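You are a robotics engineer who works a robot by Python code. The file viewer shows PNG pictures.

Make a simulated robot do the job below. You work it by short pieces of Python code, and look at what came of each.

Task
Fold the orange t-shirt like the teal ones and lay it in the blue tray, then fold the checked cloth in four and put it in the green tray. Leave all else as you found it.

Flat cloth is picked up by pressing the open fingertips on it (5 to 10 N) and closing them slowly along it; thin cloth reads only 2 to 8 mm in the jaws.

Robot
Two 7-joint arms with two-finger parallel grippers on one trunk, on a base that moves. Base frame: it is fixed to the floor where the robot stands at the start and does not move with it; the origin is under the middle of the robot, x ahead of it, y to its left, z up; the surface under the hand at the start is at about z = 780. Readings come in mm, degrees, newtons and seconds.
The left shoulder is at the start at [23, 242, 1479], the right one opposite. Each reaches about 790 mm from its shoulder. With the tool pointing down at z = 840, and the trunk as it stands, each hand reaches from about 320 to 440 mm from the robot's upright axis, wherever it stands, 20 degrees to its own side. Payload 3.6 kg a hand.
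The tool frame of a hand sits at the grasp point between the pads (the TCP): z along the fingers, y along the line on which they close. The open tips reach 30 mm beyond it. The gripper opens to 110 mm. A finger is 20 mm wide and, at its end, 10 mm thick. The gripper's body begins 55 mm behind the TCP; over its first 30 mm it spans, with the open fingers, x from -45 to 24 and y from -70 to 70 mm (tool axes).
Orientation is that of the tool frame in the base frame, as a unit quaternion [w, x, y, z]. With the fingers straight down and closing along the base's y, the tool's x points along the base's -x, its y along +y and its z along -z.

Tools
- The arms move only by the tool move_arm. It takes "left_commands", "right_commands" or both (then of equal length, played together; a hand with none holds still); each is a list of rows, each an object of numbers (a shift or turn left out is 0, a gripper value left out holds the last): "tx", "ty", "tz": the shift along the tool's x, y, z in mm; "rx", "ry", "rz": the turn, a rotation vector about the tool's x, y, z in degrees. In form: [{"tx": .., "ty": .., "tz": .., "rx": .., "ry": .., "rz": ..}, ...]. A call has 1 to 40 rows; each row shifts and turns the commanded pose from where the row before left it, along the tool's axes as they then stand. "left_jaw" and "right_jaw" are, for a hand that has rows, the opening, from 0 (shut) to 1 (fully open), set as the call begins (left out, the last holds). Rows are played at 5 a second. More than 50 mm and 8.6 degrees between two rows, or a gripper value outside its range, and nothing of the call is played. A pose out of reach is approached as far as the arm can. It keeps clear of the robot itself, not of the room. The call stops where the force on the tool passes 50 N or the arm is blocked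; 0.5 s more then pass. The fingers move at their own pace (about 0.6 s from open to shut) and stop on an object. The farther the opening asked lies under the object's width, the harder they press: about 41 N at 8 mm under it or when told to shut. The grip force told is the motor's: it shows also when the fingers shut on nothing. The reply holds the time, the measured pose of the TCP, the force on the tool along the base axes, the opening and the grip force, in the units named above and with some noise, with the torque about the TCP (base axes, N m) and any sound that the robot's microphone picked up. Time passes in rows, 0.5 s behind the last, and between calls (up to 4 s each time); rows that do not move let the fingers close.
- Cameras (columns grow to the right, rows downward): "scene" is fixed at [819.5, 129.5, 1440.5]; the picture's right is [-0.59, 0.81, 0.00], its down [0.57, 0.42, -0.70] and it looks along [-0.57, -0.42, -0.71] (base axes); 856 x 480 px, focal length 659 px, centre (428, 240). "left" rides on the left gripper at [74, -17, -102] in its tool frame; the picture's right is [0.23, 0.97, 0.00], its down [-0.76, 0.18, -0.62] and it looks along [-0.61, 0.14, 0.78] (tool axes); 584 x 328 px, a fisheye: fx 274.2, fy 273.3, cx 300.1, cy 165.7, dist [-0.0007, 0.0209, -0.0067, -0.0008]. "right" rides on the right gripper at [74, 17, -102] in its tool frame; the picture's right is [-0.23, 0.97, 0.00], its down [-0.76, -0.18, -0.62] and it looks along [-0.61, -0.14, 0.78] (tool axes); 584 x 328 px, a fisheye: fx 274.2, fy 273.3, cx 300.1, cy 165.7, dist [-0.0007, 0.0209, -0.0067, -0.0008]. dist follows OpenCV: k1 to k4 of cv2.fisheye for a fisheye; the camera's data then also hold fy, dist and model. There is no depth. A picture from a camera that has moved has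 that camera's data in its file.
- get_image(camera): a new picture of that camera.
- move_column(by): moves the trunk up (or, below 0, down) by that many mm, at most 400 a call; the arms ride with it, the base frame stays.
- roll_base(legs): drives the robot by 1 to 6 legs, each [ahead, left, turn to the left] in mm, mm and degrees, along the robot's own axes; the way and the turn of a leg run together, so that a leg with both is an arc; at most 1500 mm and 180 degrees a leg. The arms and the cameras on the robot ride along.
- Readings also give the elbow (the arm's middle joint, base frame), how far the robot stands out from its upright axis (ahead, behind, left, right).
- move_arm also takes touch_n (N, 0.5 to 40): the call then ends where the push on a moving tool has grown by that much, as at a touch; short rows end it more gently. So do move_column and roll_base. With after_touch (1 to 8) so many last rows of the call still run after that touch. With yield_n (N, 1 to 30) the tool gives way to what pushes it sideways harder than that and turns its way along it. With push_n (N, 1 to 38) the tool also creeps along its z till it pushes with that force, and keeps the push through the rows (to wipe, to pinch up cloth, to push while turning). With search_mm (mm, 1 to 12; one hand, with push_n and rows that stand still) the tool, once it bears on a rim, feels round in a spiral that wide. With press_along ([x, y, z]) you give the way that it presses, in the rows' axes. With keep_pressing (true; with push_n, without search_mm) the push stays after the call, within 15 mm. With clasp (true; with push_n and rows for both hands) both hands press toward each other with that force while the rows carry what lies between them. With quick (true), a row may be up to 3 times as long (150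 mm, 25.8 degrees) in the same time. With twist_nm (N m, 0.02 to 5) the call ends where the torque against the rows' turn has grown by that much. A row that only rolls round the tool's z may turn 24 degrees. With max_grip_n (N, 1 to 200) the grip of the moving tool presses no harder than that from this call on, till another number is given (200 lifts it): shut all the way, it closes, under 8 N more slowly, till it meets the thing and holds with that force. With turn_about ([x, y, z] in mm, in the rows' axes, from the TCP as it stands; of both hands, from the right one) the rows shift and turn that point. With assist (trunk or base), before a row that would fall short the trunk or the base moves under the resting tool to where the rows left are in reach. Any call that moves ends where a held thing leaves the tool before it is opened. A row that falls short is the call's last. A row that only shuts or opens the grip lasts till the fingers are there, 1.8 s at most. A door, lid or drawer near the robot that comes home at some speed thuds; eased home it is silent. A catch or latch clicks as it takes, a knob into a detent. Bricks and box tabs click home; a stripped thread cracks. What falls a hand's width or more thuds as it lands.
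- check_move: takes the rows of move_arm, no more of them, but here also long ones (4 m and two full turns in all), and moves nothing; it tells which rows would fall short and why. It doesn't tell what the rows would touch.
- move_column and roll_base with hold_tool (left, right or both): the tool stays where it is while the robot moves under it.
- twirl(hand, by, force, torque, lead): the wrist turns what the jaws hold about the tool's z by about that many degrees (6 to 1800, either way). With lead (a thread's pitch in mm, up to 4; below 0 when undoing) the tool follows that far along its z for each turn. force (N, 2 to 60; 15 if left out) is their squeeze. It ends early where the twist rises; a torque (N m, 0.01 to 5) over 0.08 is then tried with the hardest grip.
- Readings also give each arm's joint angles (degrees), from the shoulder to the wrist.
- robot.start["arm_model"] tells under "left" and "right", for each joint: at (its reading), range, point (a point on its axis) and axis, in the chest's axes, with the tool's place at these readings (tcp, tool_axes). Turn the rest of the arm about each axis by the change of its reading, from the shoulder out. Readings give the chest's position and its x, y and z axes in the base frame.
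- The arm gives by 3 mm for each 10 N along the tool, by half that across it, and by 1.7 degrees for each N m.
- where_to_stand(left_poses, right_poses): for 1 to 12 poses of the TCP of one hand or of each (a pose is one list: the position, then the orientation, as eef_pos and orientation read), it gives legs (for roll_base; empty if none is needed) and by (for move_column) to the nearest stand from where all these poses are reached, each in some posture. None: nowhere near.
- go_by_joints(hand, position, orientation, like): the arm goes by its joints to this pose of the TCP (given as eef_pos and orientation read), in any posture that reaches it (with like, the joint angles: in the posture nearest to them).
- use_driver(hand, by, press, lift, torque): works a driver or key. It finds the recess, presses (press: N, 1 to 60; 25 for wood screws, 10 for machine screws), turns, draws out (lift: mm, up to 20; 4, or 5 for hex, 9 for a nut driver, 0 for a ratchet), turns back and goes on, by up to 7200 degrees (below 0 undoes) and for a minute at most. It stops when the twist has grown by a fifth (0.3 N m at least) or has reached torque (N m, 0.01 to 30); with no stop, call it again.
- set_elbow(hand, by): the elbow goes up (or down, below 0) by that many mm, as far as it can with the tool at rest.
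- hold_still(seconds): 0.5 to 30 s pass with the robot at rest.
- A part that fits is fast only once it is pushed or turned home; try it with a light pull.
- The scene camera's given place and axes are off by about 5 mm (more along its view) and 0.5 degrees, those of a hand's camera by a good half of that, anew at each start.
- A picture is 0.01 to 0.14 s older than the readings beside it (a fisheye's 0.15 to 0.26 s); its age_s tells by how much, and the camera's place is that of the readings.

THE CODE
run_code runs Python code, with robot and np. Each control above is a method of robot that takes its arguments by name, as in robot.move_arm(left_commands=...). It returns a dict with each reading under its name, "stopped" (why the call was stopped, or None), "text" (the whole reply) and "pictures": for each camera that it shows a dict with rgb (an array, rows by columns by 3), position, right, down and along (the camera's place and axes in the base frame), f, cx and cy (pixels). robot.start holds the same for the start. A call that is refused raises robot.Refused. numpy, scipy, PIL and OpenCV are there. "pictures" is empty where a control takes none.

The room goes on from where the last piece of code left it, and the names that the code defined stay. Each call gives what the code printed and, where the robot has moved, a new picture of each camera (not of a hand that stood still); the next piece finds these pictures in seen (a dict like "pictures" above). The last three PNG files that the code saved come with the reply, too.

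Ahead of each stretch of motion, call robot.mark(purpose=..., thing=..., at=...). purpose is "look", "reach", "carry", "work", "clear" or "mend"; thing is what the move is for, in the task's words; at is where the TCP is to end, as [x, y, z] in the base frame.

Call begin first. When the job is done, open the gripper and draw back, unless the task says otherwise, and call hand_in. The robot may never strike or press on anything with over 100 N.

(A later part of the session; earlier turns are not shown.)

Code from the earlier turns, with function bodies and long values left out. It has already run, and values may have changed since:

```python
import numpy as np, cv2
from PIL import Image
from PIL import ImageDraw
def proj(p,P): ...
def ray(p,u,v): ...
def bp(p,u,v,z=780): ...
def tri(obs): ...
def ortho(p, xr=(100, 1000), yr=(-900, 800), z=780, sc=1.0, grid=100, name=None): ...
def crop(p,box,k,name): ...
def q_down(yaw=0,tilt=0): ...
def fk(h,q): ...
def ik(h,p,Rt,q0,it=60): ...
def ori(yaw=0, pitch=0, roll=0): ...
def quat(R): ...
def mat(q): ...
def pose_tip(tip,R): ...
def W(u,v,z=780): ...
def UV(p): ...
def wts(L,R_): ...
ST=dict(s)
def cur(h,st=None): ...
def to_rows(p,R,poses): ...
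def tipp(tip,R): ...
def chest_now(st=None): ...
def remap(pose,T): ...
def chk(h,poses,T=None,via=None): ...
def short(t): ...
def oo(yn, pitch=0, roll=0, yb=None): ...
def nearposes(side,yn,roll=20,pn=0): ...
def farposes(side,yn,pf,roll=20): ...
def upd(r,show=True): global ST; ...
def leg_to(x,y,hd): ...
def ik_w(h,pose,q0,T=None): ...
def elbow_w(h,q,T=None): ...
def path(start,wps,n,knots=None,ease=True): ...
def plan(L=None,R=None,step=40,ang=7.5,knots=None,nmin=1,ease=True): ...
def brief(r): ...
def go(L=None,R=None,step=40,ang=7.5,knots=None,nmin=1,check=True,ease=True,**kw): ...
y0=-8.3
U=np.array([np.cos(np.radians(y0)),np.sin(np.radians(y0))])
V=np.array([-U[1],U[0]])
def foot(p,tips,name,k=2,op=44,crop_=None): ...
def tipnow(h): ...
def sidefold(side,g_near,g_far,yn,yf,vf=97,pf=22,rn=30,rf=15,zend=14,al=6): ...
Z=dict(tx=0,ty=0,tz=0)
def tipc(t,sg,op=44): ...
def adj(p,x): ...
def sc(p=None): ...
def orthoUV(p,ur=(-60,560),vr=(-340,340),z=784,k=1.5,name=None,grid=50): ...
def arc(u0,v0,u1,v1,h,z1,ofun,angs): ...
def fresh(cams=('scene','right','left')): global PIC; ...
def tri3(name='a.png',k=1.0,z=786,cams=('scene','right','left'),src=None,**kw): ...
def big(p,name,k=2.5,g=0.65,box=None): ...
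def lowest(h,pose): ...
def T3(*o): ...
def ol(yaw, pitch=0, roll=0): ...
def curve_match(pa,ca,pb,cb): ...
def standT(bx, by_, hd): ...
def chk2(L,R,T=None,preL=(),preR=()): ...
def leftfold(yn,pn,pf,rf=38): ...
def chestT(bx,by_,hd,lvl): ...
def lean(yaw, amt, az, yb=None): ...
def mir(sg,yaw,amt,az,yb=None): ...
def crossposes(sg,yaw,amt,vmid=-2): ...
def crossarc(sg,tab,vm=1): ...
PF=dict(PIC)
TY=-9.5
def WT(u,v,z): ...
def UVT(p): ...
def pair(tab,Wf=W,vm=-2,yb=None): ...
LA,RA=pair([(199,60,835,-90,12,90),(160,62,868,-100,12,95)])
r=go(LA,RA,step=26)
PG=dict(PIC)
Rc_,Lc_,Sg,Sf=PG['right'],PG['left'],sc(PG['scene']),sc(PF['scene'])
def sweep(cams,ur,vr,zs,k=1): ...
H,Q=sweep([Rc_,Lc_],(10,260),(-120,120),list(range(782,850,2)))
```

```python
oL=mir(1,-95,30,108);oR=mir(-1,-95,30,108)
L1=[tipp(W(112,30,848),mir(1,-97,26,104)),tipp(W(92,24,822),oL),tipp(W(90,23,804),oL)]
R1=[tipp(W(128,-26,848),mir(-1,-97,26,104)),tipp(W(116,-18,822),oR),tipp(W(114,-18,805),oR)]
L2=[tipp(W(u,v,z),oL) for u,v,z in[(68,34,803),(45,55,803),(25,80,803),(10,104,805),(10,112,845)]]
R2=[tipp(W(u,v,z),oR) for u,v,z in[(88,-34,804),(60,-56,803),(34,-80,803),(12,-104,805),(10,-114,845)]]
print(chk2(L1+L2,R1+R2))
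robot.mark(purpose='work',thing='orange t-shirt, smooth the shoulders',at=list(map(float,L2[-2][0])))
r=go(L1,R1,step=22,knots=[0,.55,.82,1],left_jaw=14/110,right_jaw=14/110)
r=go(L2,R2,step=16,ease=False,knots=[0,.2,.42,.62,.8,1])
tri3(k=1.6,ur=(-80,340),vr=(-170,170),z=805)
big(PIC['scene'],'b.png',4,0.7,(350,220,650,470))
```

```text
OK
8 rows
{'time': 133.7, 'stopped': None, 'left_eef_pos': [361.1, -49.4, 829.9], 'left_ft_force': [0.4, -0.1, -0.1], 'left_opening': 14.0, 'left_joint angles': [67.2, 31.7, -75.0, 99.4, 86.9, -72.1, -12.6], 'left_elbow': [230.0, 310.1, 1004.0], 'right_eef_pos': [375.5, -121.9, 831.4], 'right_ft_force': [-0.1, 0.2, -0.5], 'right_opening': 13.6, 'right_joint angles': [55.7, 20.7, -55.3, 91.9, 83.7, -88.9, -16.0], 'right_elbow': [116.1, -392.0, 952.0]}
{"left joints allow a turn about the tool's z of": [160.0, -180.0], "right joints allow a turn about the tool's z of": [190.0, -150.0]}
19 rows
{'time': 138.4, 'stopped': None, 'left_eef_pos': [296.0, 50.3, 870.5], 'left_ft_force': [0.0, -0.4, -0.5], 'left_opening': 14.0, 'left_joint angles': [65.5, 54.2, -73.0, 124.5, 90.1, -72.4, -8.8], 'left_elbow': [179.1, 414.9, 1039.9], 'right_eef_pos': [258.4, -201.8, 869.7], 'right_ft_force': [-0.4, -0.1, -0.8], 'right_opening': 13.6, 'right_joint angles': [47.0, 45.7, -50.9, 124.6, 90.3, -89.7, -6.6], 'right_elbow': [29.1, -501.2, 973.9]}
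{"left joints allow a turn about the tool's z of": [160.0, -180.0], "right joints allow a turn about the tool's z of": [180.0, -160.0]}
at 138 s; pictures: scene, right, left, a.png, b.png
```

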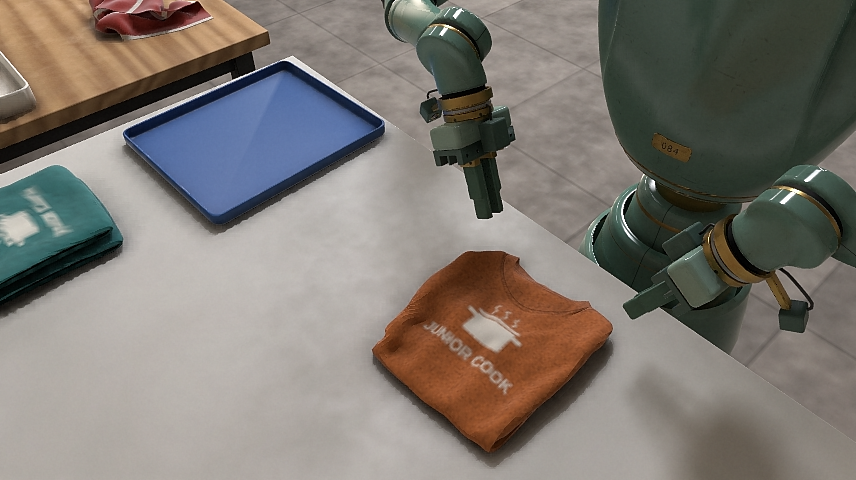

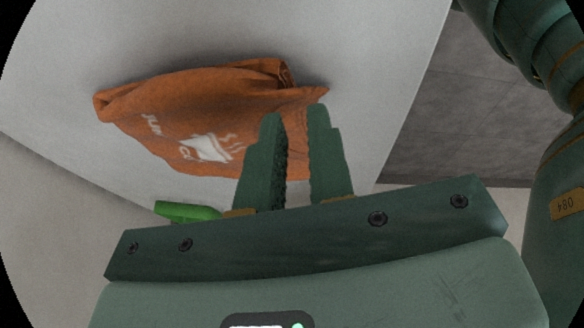

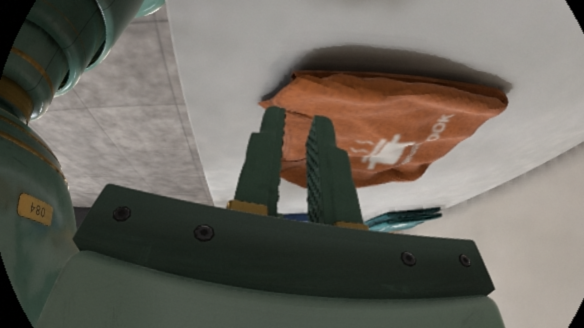

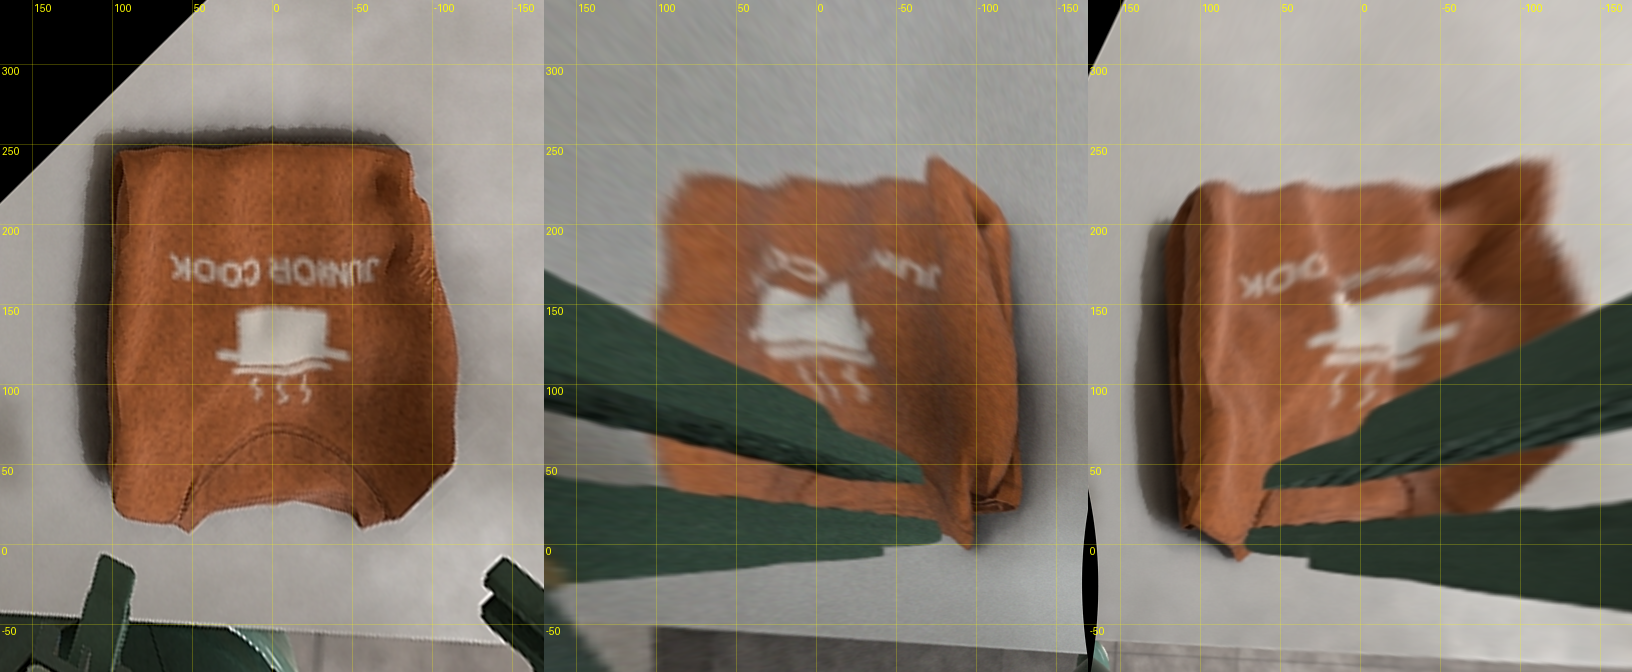

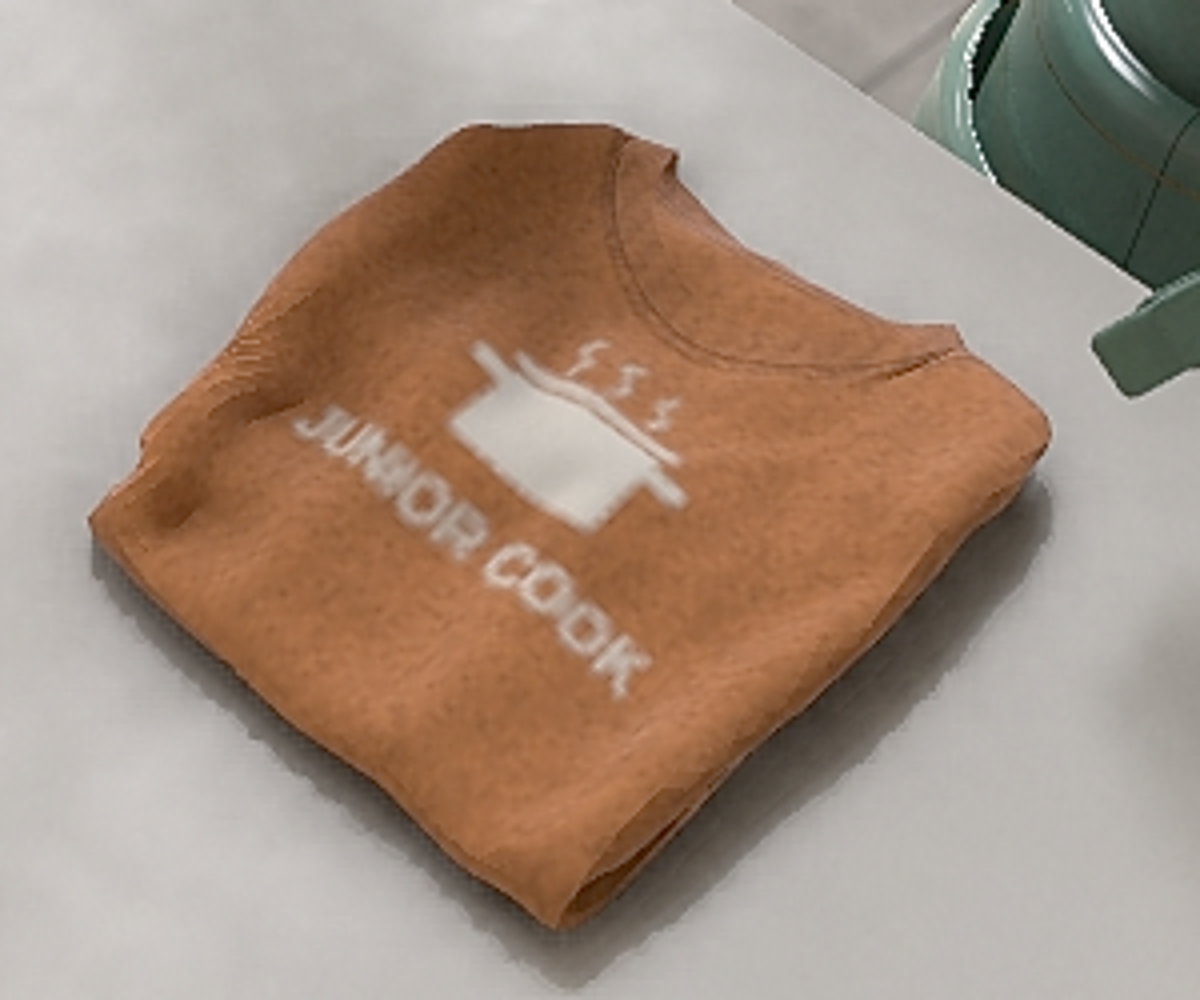

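```python
PH=dict(PIC)
E=[bp(PH['left'],*uv)[:2] for uv in[(167,0),(186,100),(206,185)]]+[bp(PH['right'],*uv)[:2] for uv in[(450,0),(414,100),(378,183)]]
print([UV(e).round(0) for e in E],[UV(bp(sc(PH['scene']),*uv)).round(0) for uv in[(440,155),(533,220),(640,294),(855,441)]])
oL=mir(1,-90,14,95);oR=mir(-1,-90,14,95)
robot.mark(purpose='carry',thing='folded orange t-shirt, slide its open end over the table edge',at=list(map(float,W(-50,58,822))))
r=go([tipp(W(70,72,850),mir(1,-92,20,100)),tipp(W(98,59,830),oL),tipp(W(98,58,803),oL)],[tipp(W(70,-76,850),mir(-1,-92,20,100)),tipp(W(98,-63,830),oR),tipp(W(98,-62,803),oR)],step=26,knots=[0,.5,.78,1])
r=upd(robot.move_arm(left_commands=[Z]*7,right_commands=[Z]*7,push_n=5),False);brief(r)
print(UV(tipnow('left')[0]),UV(tipnow('right')[0]),tipnow('left')[0][2],tipnow('right')[0][2])
def slide(dL,dR,n,**kw):
    cm={}
    for h,d in(('left',dL),('right',dR)):
        t=cur(h)[1].T@np.r_[d[0]*U+d[1]*V,0]/n;cm[h+'_commands']=[dict(tx=float(t[0]),ty=float(t[1]),tz=float(t[2]))]*n
    r=upd(robot.move_arm(**cm,**kw),False);brief(r)
    print(UV(tipnow('left')[0]),UV(tipnow('right')[0]),tipnow('left')[0][2],tipnow('right')[0][2]);return r
r=slide((-48,0),(-52,0),5,push_n=5)
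tri3(k=1.5,ur=(-150,280),vr=(-170,170),z=790)
```

```text
[array([-68., 149.]), array([-73.,  47.]), array([ -89., -183.]), array([ -79., -153.]), array([-74., -50.]), array([-64., 175.])] [array([ -97., -303.]), array([ -83., -102.]), array([-70.,  85.]), array([-53., 362.])]
7 rows
{'time': 140.2, 'stopped': None, 'left_eef_pos': [375.8, -24.0, 832.0], 'left_ft_force': [-0.3, 0.1, -0.4], 'left_opening': 14.0, 'left_joint angles': [76.6, 27.3, -81.1, 90.6, 101.3, -89.4, -2.8], 'left_elbow': [255.9, 284.1, 1037.9], 'right_eef_pos': [357.9, -157.1, 832.6], 'right_ft_force': [-0.1, -0.4, 0.0], 'right_opening': 13.6, 'right_joint angles': [64.9, 22.5, -64.0, 89.8, 96.7, -104.6, 0.4], 'right_elbow': [140.0, -403.0, 988.0]}
{"left joints allow a turn about the tool's z of": [170.0, -180.0], "right joints allow a turn about the tool's z of": [170.0, -170.0]}
{'time': 142.0, 'stopped': None, 'left_eef_pos': [375.8, -26.7, 820.3], 'left_ft_force': [0.3, 0.6, 2.2], 'left_opening': 14.0, 'left_joint angles': [75.3, 26.4, -81.3, 89.2, 99.7, -88.2, -3.7], 'left_elbow': [254.0, 279.0, 1031.0], 'right_eef_pos': [358.0, -154.5, 822.1], 'right_ft_force': [0.4, -0.7, 1.9], 'right_opening': 13.6, 'right_joint angles': [63.8, 21.8, -64.1, 88.7, 94.9, -103.2, -0.7], 'right_elbow': [138.1, -399.1, 983.0]}
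{'left_mean force': [0.23, -0.09, 0.29], 'right_mean force': [0.32, -0.31, 0.52], "left joints allow a turn about the tool's z of": [170.0, -180.0], "right joints allow a turn about the tool's z of": [170.0, -170.0]}
[96.90740401 54.55509009] [ 97.82332369 -59.82565551] 791.2079712897614 793.0192518772532
{'time': 143.6, 'stopped': None, 'left_eef_pos': [329.3, -20.6, 819.0], 'left_ft_force': [1.3, -0.6, 5.2], 'left_opening': 14.0, 'left_joint angles': [73.9, 30.5, -83.3, 101.2, 96.0, -87.8, 4.8], 'left_elbow': [245.9, 301.1, 1028.0], 'right_eef_pos': [307.5, -145.5, 820.4], 'right_ft_force': [1.8, -0.9, 4.7], 'right_opening': 13.4, 'right_joint angles': [60.9, 26.2, -66.8, 101.6, 93.2, -103.5, 8.1], 'right_elbow': [120.1, -418.9, 974.1]}
{"left joints allow a turn about the tool's z of": [170.0, -170.0], "right joints allow a turn about the tool's z of": [160.0, -180.0]}
[50.14276106 53.84706141] [ 46.7208936  -58.19863076] 789.9185432760397 791.3261008127741
at 144 s; pictures: scene, right, left, a.png
```

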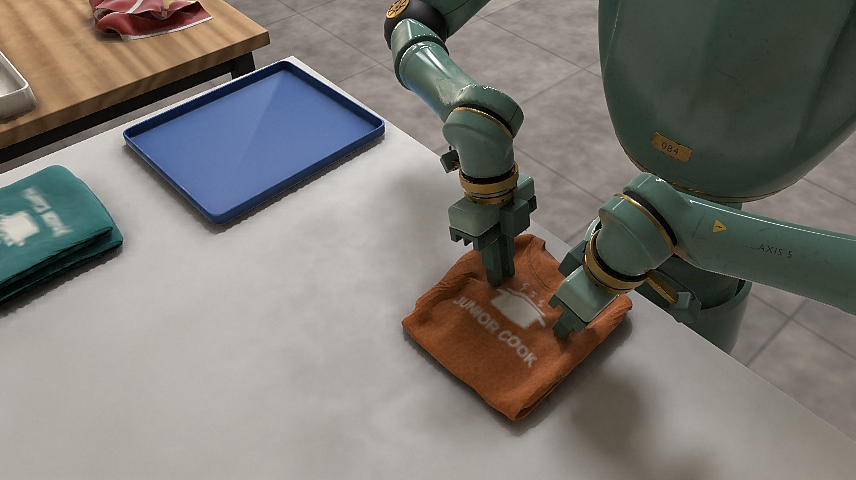

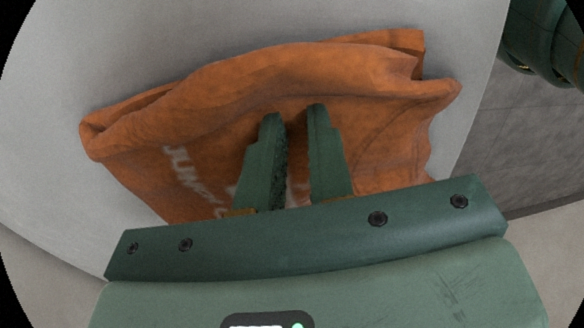

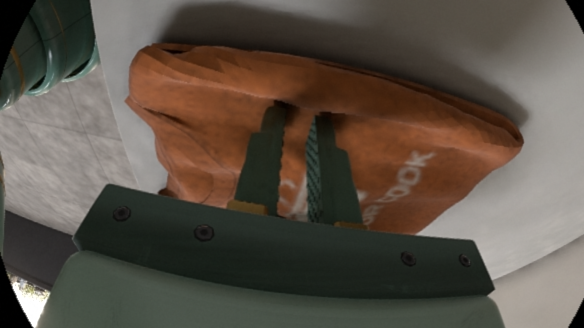

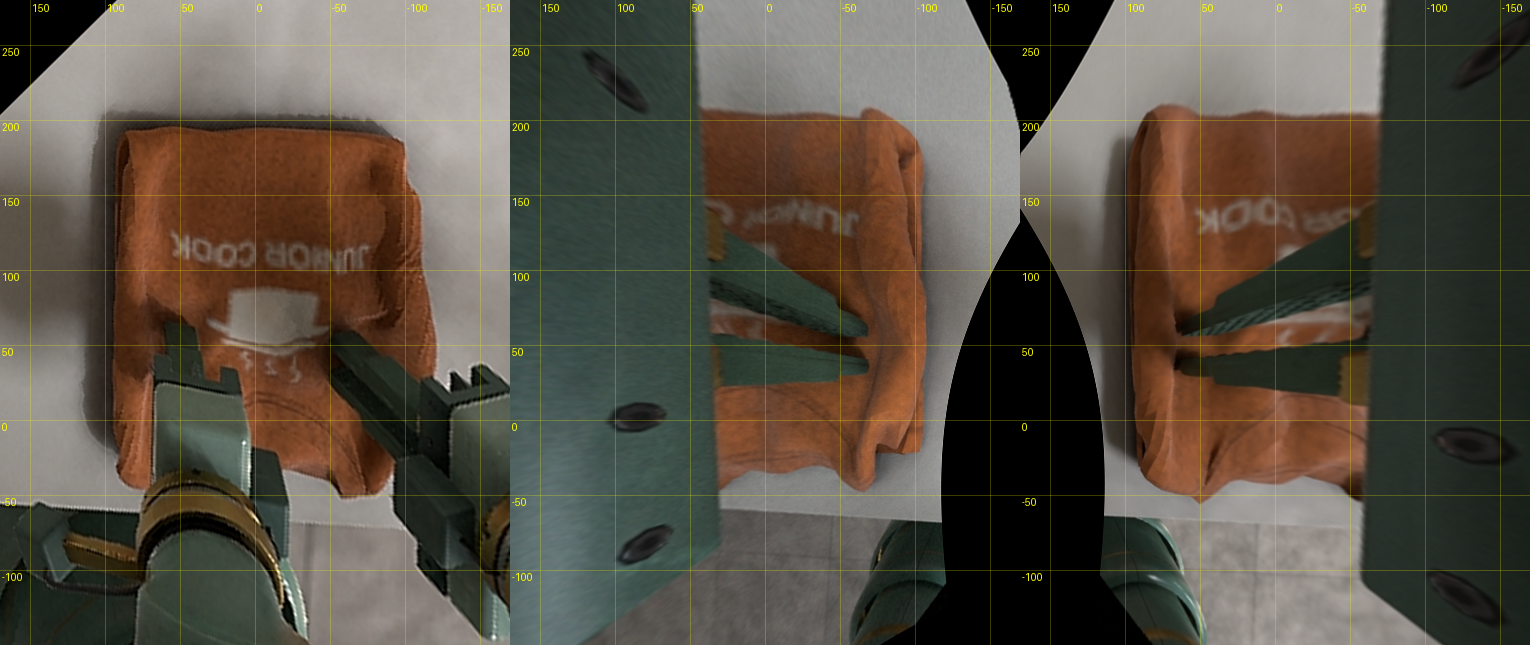

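```python
r=slide((-90,0),(-94,0),8,push_n=5)
robot.mark(purpose='reach',thing='folded orange t-shirt, its overhanging end',at=list(map(float,W(-118,66,792))))
r=go([tipp(W(-42,58,830),oL),tipp(W(-55,72,862),mir(1,-90,20,110))],[tipp(W(-48,-62,830),oR),tipp(W(-60,-78,862),mir(-1,-90,20,110))],step=26)
tri3(k=1.6,ur=(-170,170),vr=(-170,170),z=790)
```

```text
{'time': 145.8, 'stopped': None, 'left_eef_pos': [239.9, -7.9, 818.6], 'left_ft_force': [1.6, -0.8, 6.4], 'left_opening': 14.0, 'left_joint angles': [71.3, 35.5, -87.8, 120.6, 88.7, -89.5, 21.0], 'left_elbow': [232.0, 326.9, 1019.8], 'right_eef_pos': [214.5, -131.9, 819.7], 'right_ft_force': [2.0, 0.1, 5.5], 'right_opening': 13.4, 'right_joint angles': [56.9, 31.8, -72.7, 121.5, 88.9, -105.4, 23.9], 'right_elbow': [93.0, -441.9, 964.8]}
{"left joints allow a turn about the tool's z of": [190.0, -150.0], "right joints allow a turn about the tool's z of": [150.0, -190.0]}
[-40.15416824  53.50859456] [-47.26824912 -58.16620672] 789.5185432760397 790.6261008127742
4 rows
{'time': 147.4, 'stopped': None, 'left_eef_pos': [225.8, 15.5, 887.4], 'left_ft_force': [-0.2, 0.3, -0.7], 'left_opening': 14.0, 'left_joint angles': [76.3, 44.2, -83.9, 135.3, 90.4, -90.0, 26.4], 'left_elbow': [224.0, 368.0, 1054.0], 'right_eef_pos': [197.0, -151.9, 888.2], 'right_ft_force': [-0.1, -0.1, -0.5], 'right_opening': 13.6, 'right_joint angles': [61.7, 39.6, -68.9, 135.6, 93.3, -105.5, 29.8], 'right_elbow': [85.8, -479.0, 997.9]}
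{"left joints allow a turn about the tool's z of": [190.0, -140.0], "right joints allow a turn about the tool's z of": [140.0, -200.0]}
at 148 s; pictures: scene, right, left, a.png
```

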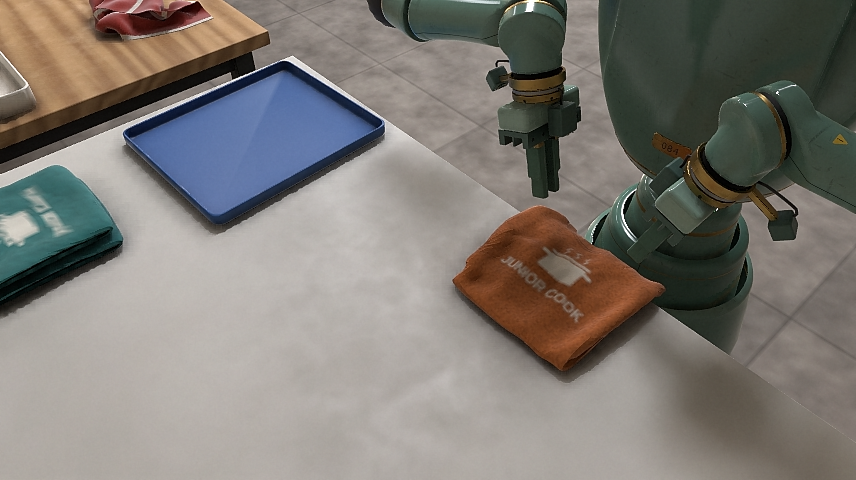

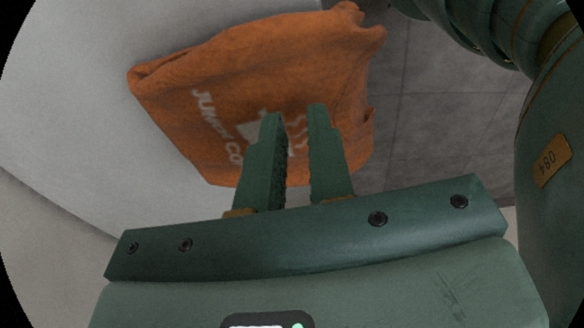

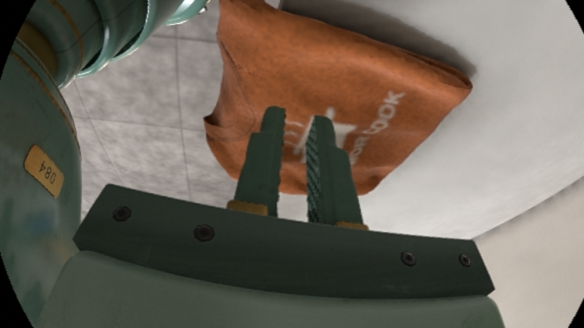

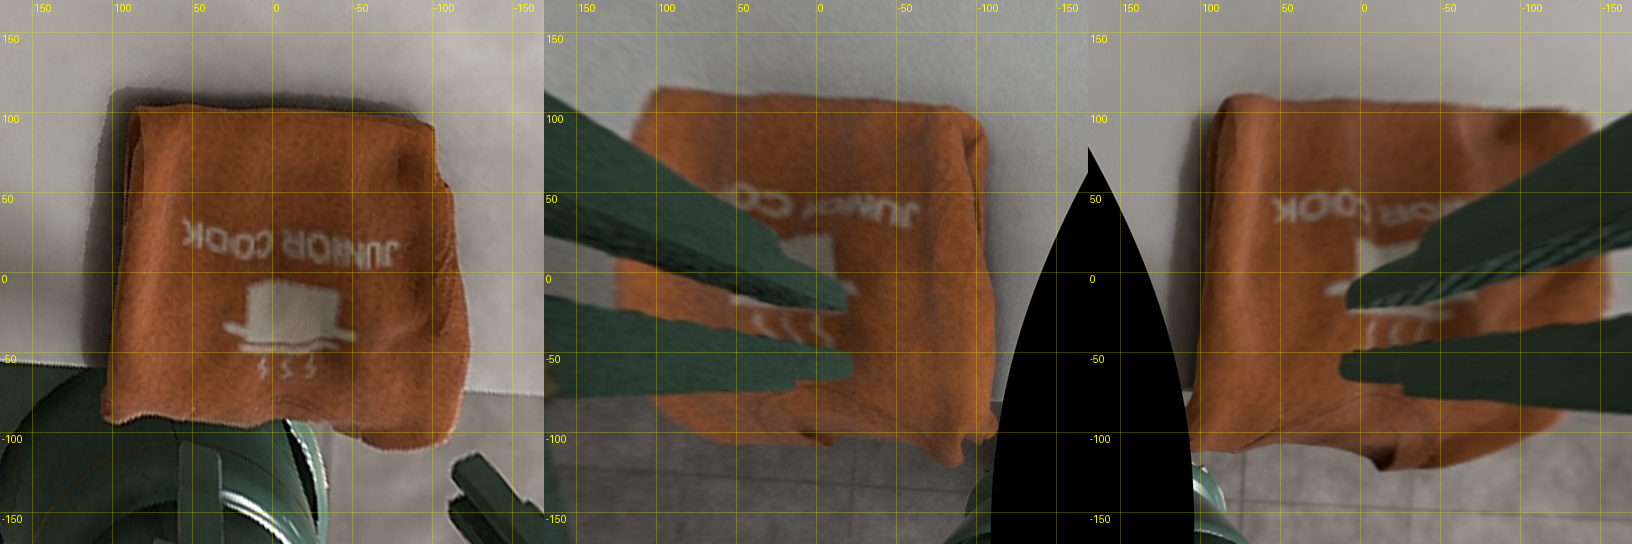

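```python
bx,by_,hd=ST['robot x, y, heading']
for back in (160,200,240):
  T1=standT(bx-back*U[0],by_-back*U[1],hd)
  for az in (180,168):
    tabG=[(-55-back+50,72,830,-90,50,160),(-160,66,783,-90,86,az),(-84,64,783,-90,86,az)]
    tabB=[(-65,64,865,-90,75,az),(-10,64,960,-90,62,az),(30,64,1040,-90,52,az)]
    tabC=[(95,64,1010,-90,50,az),(60,64,950,-90,46,az),(-10,64,900,-90,44,az),(-65,64,845,-90,42,az),(-90,64,803,-90,42,az),(-130,64,850,-90,38,az)]
    LA,RA=pair(tabG+tabB);b=WT(-570,10,0);T2=standT(b[0],b[1],TY-1);LC_,RC_=pair(tabC,WT,0,TY)
    print(back,az,chk2(LA,RA,T1),'//',chk2(LC_,RC_,T2,[remap(p,T1) for p in LA],[remap(p,T1) for p in RA]))
    if back==200:
        q=ST['right_joint angles']
        for p in path(remap(cur('right'),chest_now()) if 0 else (cur('right')[0]-np.r_[back*U,0],cur('right')[1]),RA,10,ease=False):
            q,e=ik_w('right',p,q,T1);print('     ',q.round(0),round(e),elbow_w('right',q,T1).round(0))
```

```text
160 180 OK // OK
160 168 OK // OK
200 180 OK // OK
      [  55.   39.  -72.  140.   70. -107.   31.] 0 [-129. -444.  973.]
      [  48.   38.  -77.  140.   42. -104.   29.] 0 [-153. -437.  946.]
      [  43.   36.  -84.  134.   14. -101.   31.] 0 [-168. -424.  926.]
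      [  40.   31.  -91.  121.   -8. -102.   37.] 0 [-175. -397.  903.]
      [  37.   24.  -94.  105.  -24. -105.   44.] 0 [-175. -364.  886.]
      [ 44.  21. -93.  94. -23. -98.  45.] 0 [-137. -351.  900.]
      [ 50.  24. -86. 106.  -8. -98.  32.] 0 [-118. -368.  921.]
      [  56.   23.  -74.  114.   16. -104.   18.] 0 [ -90. -370.  947.]
      [  64.   18.  -62.  110.   38. -111.    9.] 0 [ -52. -353.  981.]
      [  74.   12.  -52.  100.   57. -120.    4.] 0 [ -16. -327. 1027.]
200 168 OK // OK
      [  56.   39.  -71.  140.   71. -107.   31.] 0 [-128. -445.  974.]
      [  48.   38.  -76.  140.   44. -104.   30.] 0 [-151. -438.  948.]
      [ 43.  38. -84. 135.  14. -96.  30.] 0 [-171. -432.  931.]
      [ 40.  36. -91. 122. -16. -88.  39.] 0 [-185. -421.  915.]
      [ 37.  31. -94. 107. -37. -88.  51.] 0 [-185. -397.  899.]
      [ 45.  28. -92.  96. -35. -79.  53.] 0 [-146. -386.  912.]
      [ 51.  32. -85. 112. -12. -80.  35.] 0 [-128. -408.  940.]
      [ 60.  32. -77. 118.  16. -86.  22.] 0 [ -94. -413.  975.]
      [ 71.  29. -69. 113.  42. -92.  14.] 0 [ -56. -404. 1021.]
      [ 83.  24. -63. 103.  64. -99.   7.] 0 [ -23. -386. 1075.]
240 180 OK // OK
240 168 OK // OK
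at 148 s; pictures: scene
```

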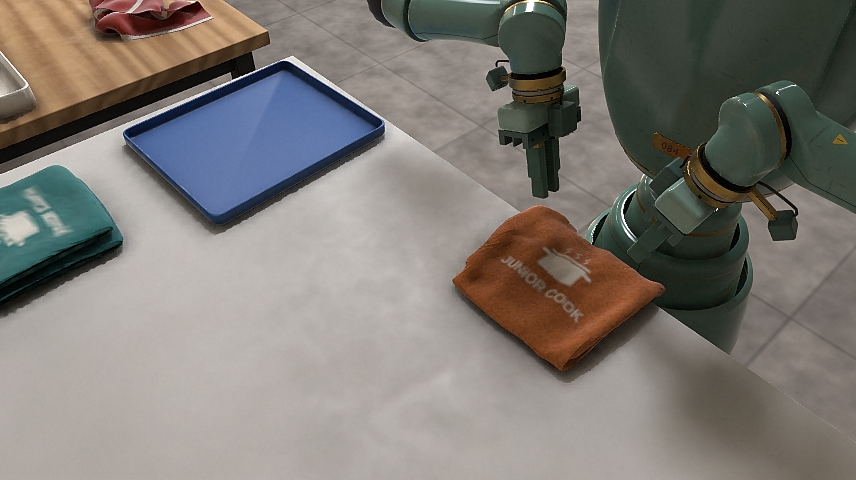

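```python
for x in (0,-60,-120):
    print(x,wts([[x,60,830]+quat(ori(y0))],[[x-20,-140,830]+quat(ori(y0))]))
for x in (-60,-150):
    print('tray side',x,wts([[x,-420,830]+quat(ori(y0))],[[x-20,-620,830]+quat(ori(y0))]))
```

```text
0 ([], 200.0)
-60 ([[-75.0, 0.0, 0.0]], 200.0)
-120 ([[225.0, 0.0, 0.0]], 0.0)
tray side -60 ([[-75.0, -225.0, 0.0], [0.0, 0.0, -15.0]], 0.0)
tray side -150 ([[225.0, -300.0, 0.0]], 0.0)
at 148 s; pictures: scene
```

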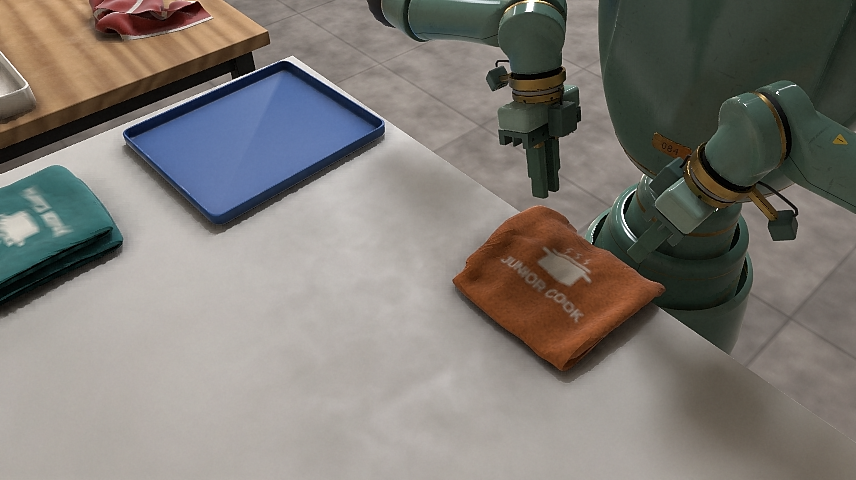

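```python
for x in (0,-80,-160,-240):
    print(x,wts([[x,60,1250]+quat(ori(y0,90)),[x+150,60,1000]+quat(ori(y0,45))],[[x-20,-140,1250]+quat(ori(y0,90))]))
ims=[ortho(p,xr=(-1200,400),yr=(-1400,1000),z=0,sc=0.33,grid=200) for p in (PH['left'],PH['right'],PF['left'],PF['right'])]
o=Image.new('RGB',(ims[0].width*2,ims[0].height*2))
for i,m in enumerate(ims): o.paste(m,((i%2)*m.width,(i//2)*m.height))
o.save('a.png')
```

```text
0 ([[-300.0, 0.0, 0.0]], -100.0)
-80 (None, None)
-160 ([[150.0, 0.0, 0.0]], 300.0)
-240 (None, None)
at 148 s; pictures: scene, a.png
```

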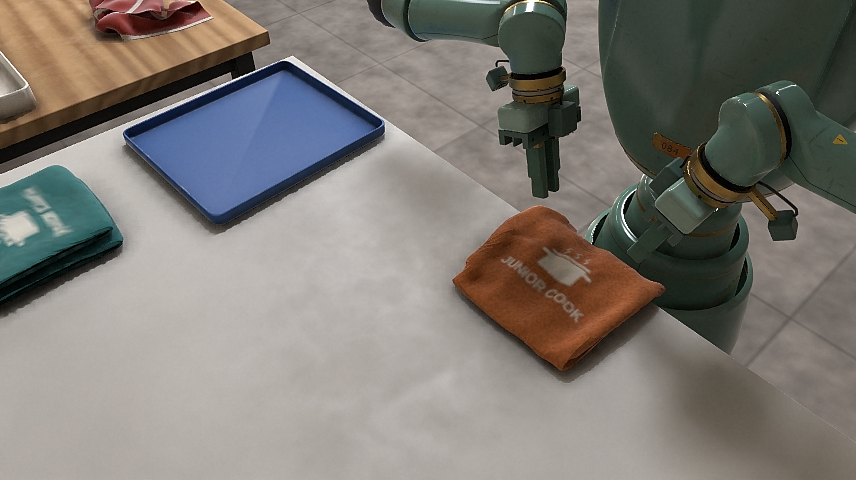

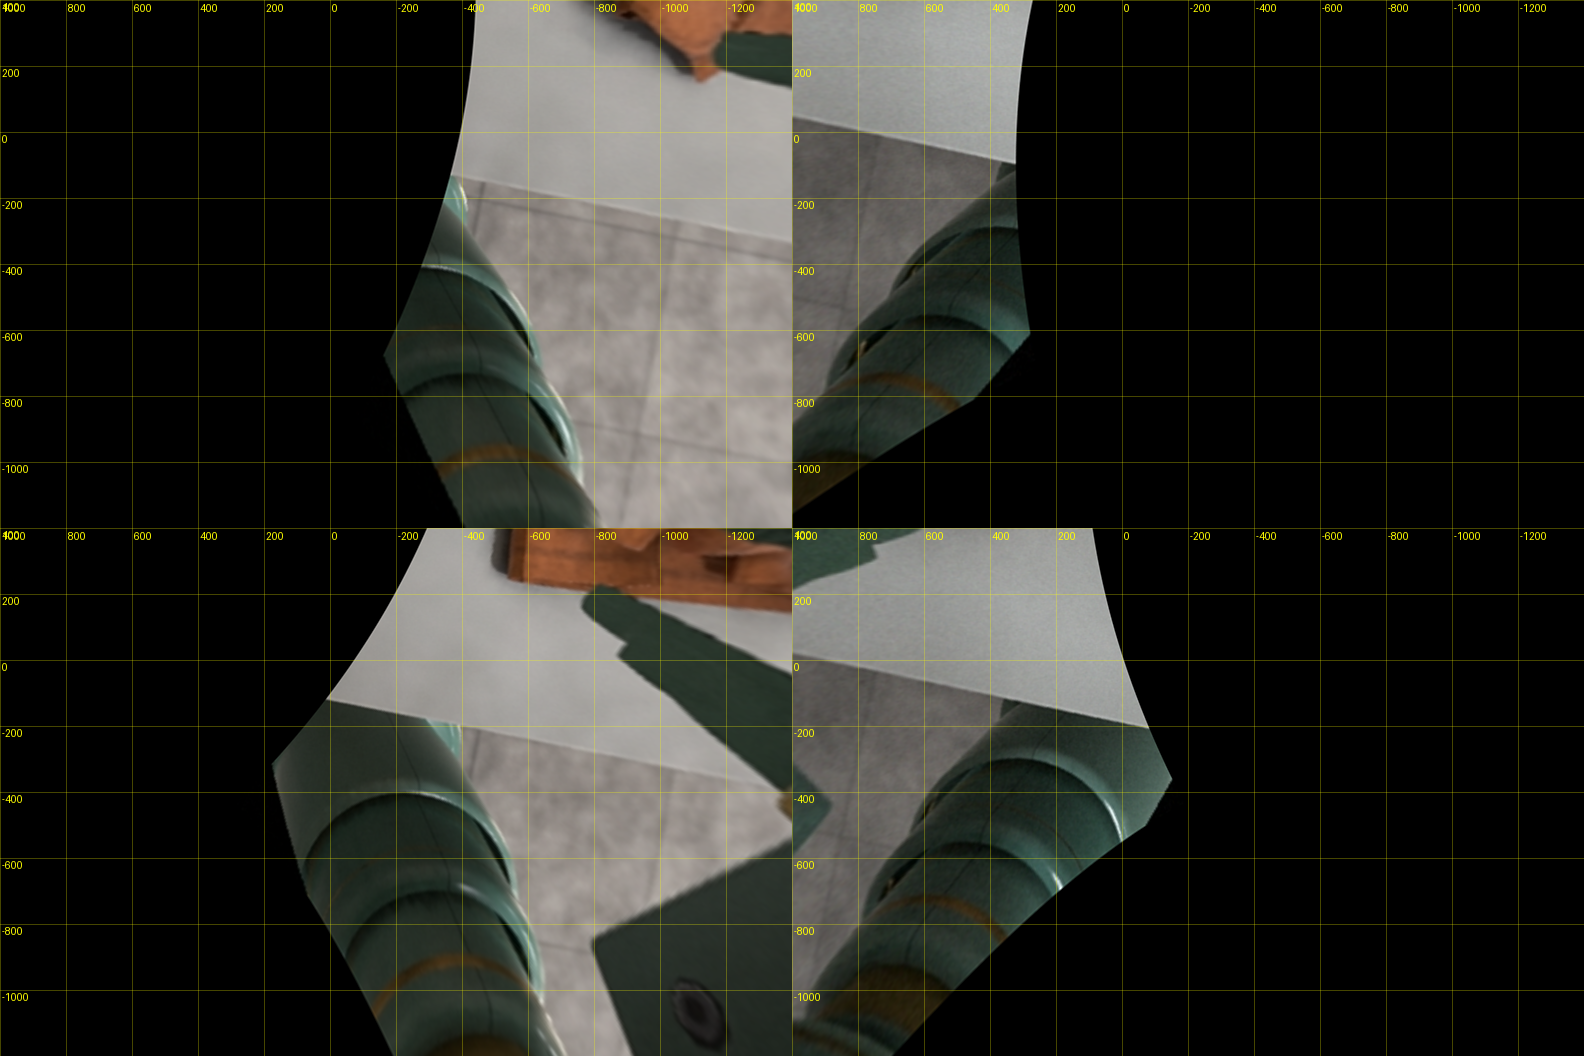

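```python
EY=-11.9;EO=W(-75,-4)[:2];EU=np.array([np.cos(np.radians(EY)),np.sin(np.radians(EY))]);EV=np.array([-EU[1],EU[0]])
def WE(u,v,z): return np.r_[EO+u*EU+v*EV,z]
def UVE(p): d=np.array(p[:2])-EO;return np.array([d@EU,d@EV])
def hpair(tab,Wf,yb,vm=0):
    return [[tipp(Wf(u,vm+sg*v,z),oo(-sg*90,pit,0,yb-sg*inw)) for u,v,z,pit,inw in tab] for sg in(1,-1)]
b=WE(-515,0,0)
robot.mark(purpose='reach',thing='folded orange t-shirt, its overhanging end',at=list(map(float,WE(-40,64,783))))
r=upd(robot.roll_base(legs=[leg_to(b[0],b[1],EY)]),False);print(r['robot x, y, heading'],r['stopped'])
print(UVE(tipnow('left')[0]),UVE(tipnow('right')[0]))
LA,RA=hpair([(-115,70,830,50,8),(-78,66,782,88,6)],WE,EY)
r=go(LA,RA,step=40,ang=8,left_jaw=0.9,right_jaw=0.9)
```

```text
[-310.8, 42.4, -12.2] None
[-155.69090548   81.54187275] [-160.93321358  -69.07350402]
13 rows
{'time': 153.2, 'stopped': None, 'left_eef_pos': [106.4, 22.5, 782.6], 'left_ft_force': [-1.3, 0.0, 0.3], 'left_opening': 98.6, 'left_joint angles': [57.1, 20.7, -122.2, 104.0, -4.5, -126.8, 71.0], 'left_elbow': [43.9, 303.1, 934.2], 'right_eef_pos': [76.7, -113.3, 783.5], 'right_ft_force': [-2.1, 1.4, -2.4], 'right_opening': 99.0, 'right_joint angles': [50.0, 24.8, -113.2, 104.6, -17.1, -117.0, 60.0], 'right_elbow': [-124.9, -353.9, 917.0]}
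{"left joints allow a turn about the tool's z of": [290.0, -150.0], "right joints allow a turn about the tool's z of": [150.0, -290.0]}
at 153 s; pictures: scene, right, left
```

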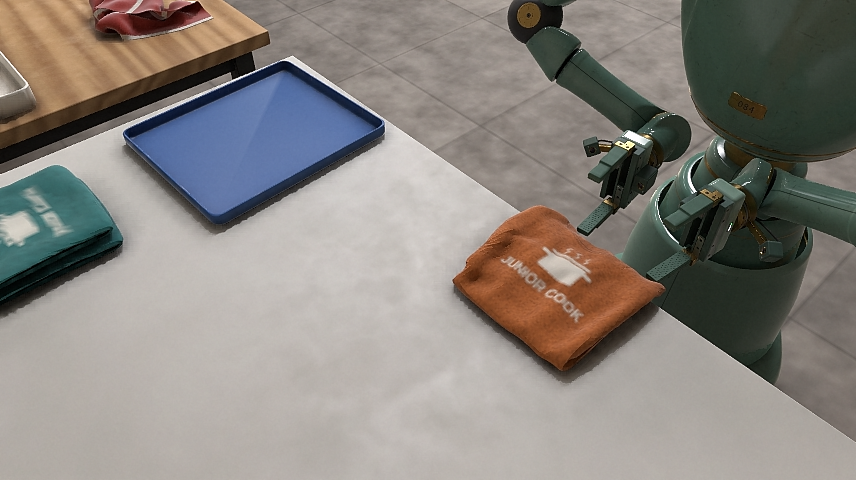

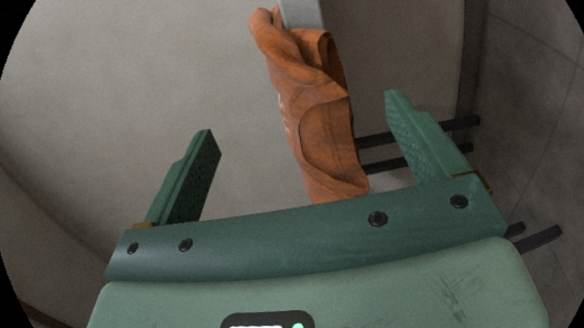

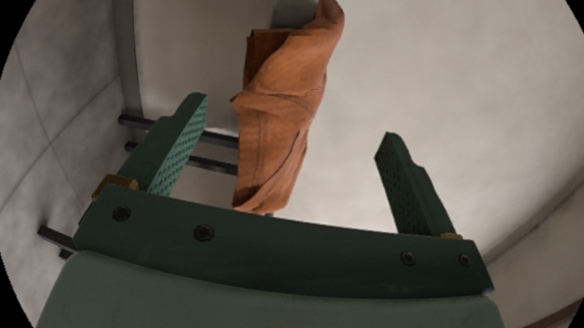

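```python
fresh();PI=dict(PIC)
def vert(p,u,vr=(-140,140),zr=(700,850),k=3):
    zz=zr[1]-(np.arange(int((zr[1]-zr[0])*k))+.5)/k;vv=vr[1]-(np.arange(int((vr[1]-vr[0])*k))+.5)/k
    A,B=np.meshgrid(zz,vv,indexing='ij');XY=EO+u*EU+B[...,None]*EV
    uv=proj(p,np.dstack([XY,A])).astype(np.float32)
    im=Image.fromarray((((cv2.remap(p['rgb'],uv[...,0],uv[...,1],cv2.INTER_CUBIC)/255.)**.7)*255).astype(np.uint8));d=ImageDraw.Draw(im,'RGBA')
    for z in range(zr[0],zr[1]+1,20): r=(zr[1]-z)*k;d.line([(0,r),(im.width,r)],fill=(255,255,0,60));d.text((2,r+1),str(z),fill='yellow')
    for y in range(vr[0],vr[1]+1,20): c=(vr[1]-y)*k;d.line([(c,0),(c,im.height)],fill=(255,255,0,60));d.text((c+2,2),str(y),fill='yellow')
    return im
o=Image.new('RGB',(1680,900))
for i,c in enumerate(('left','right')):
    for j,u in enumerate((0,-25)): o.paste(vert(PIC[c],u),(840*i,450*j))
o.save('a.png')
o=Image.new('RGB',(1500,1150))
o.paste(Image.fromarray((((PIC['left']['rgb']/255.)**.7)*255).astype(np.uint8)).crop((210,0,360,230)).resize((750,1150),Image.BICUBIC),(0,0))
o.paste(Image.fromarray((((PIC['right']['rgb']/255.)**.7)*255).astype(np.uint8)).crop((235,0,385,230)).resize((750,1150),Image.BICUBIC),(750,0));o.save('b.png')
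```

```text
at 153 s; pictures: a.png, b.png
```

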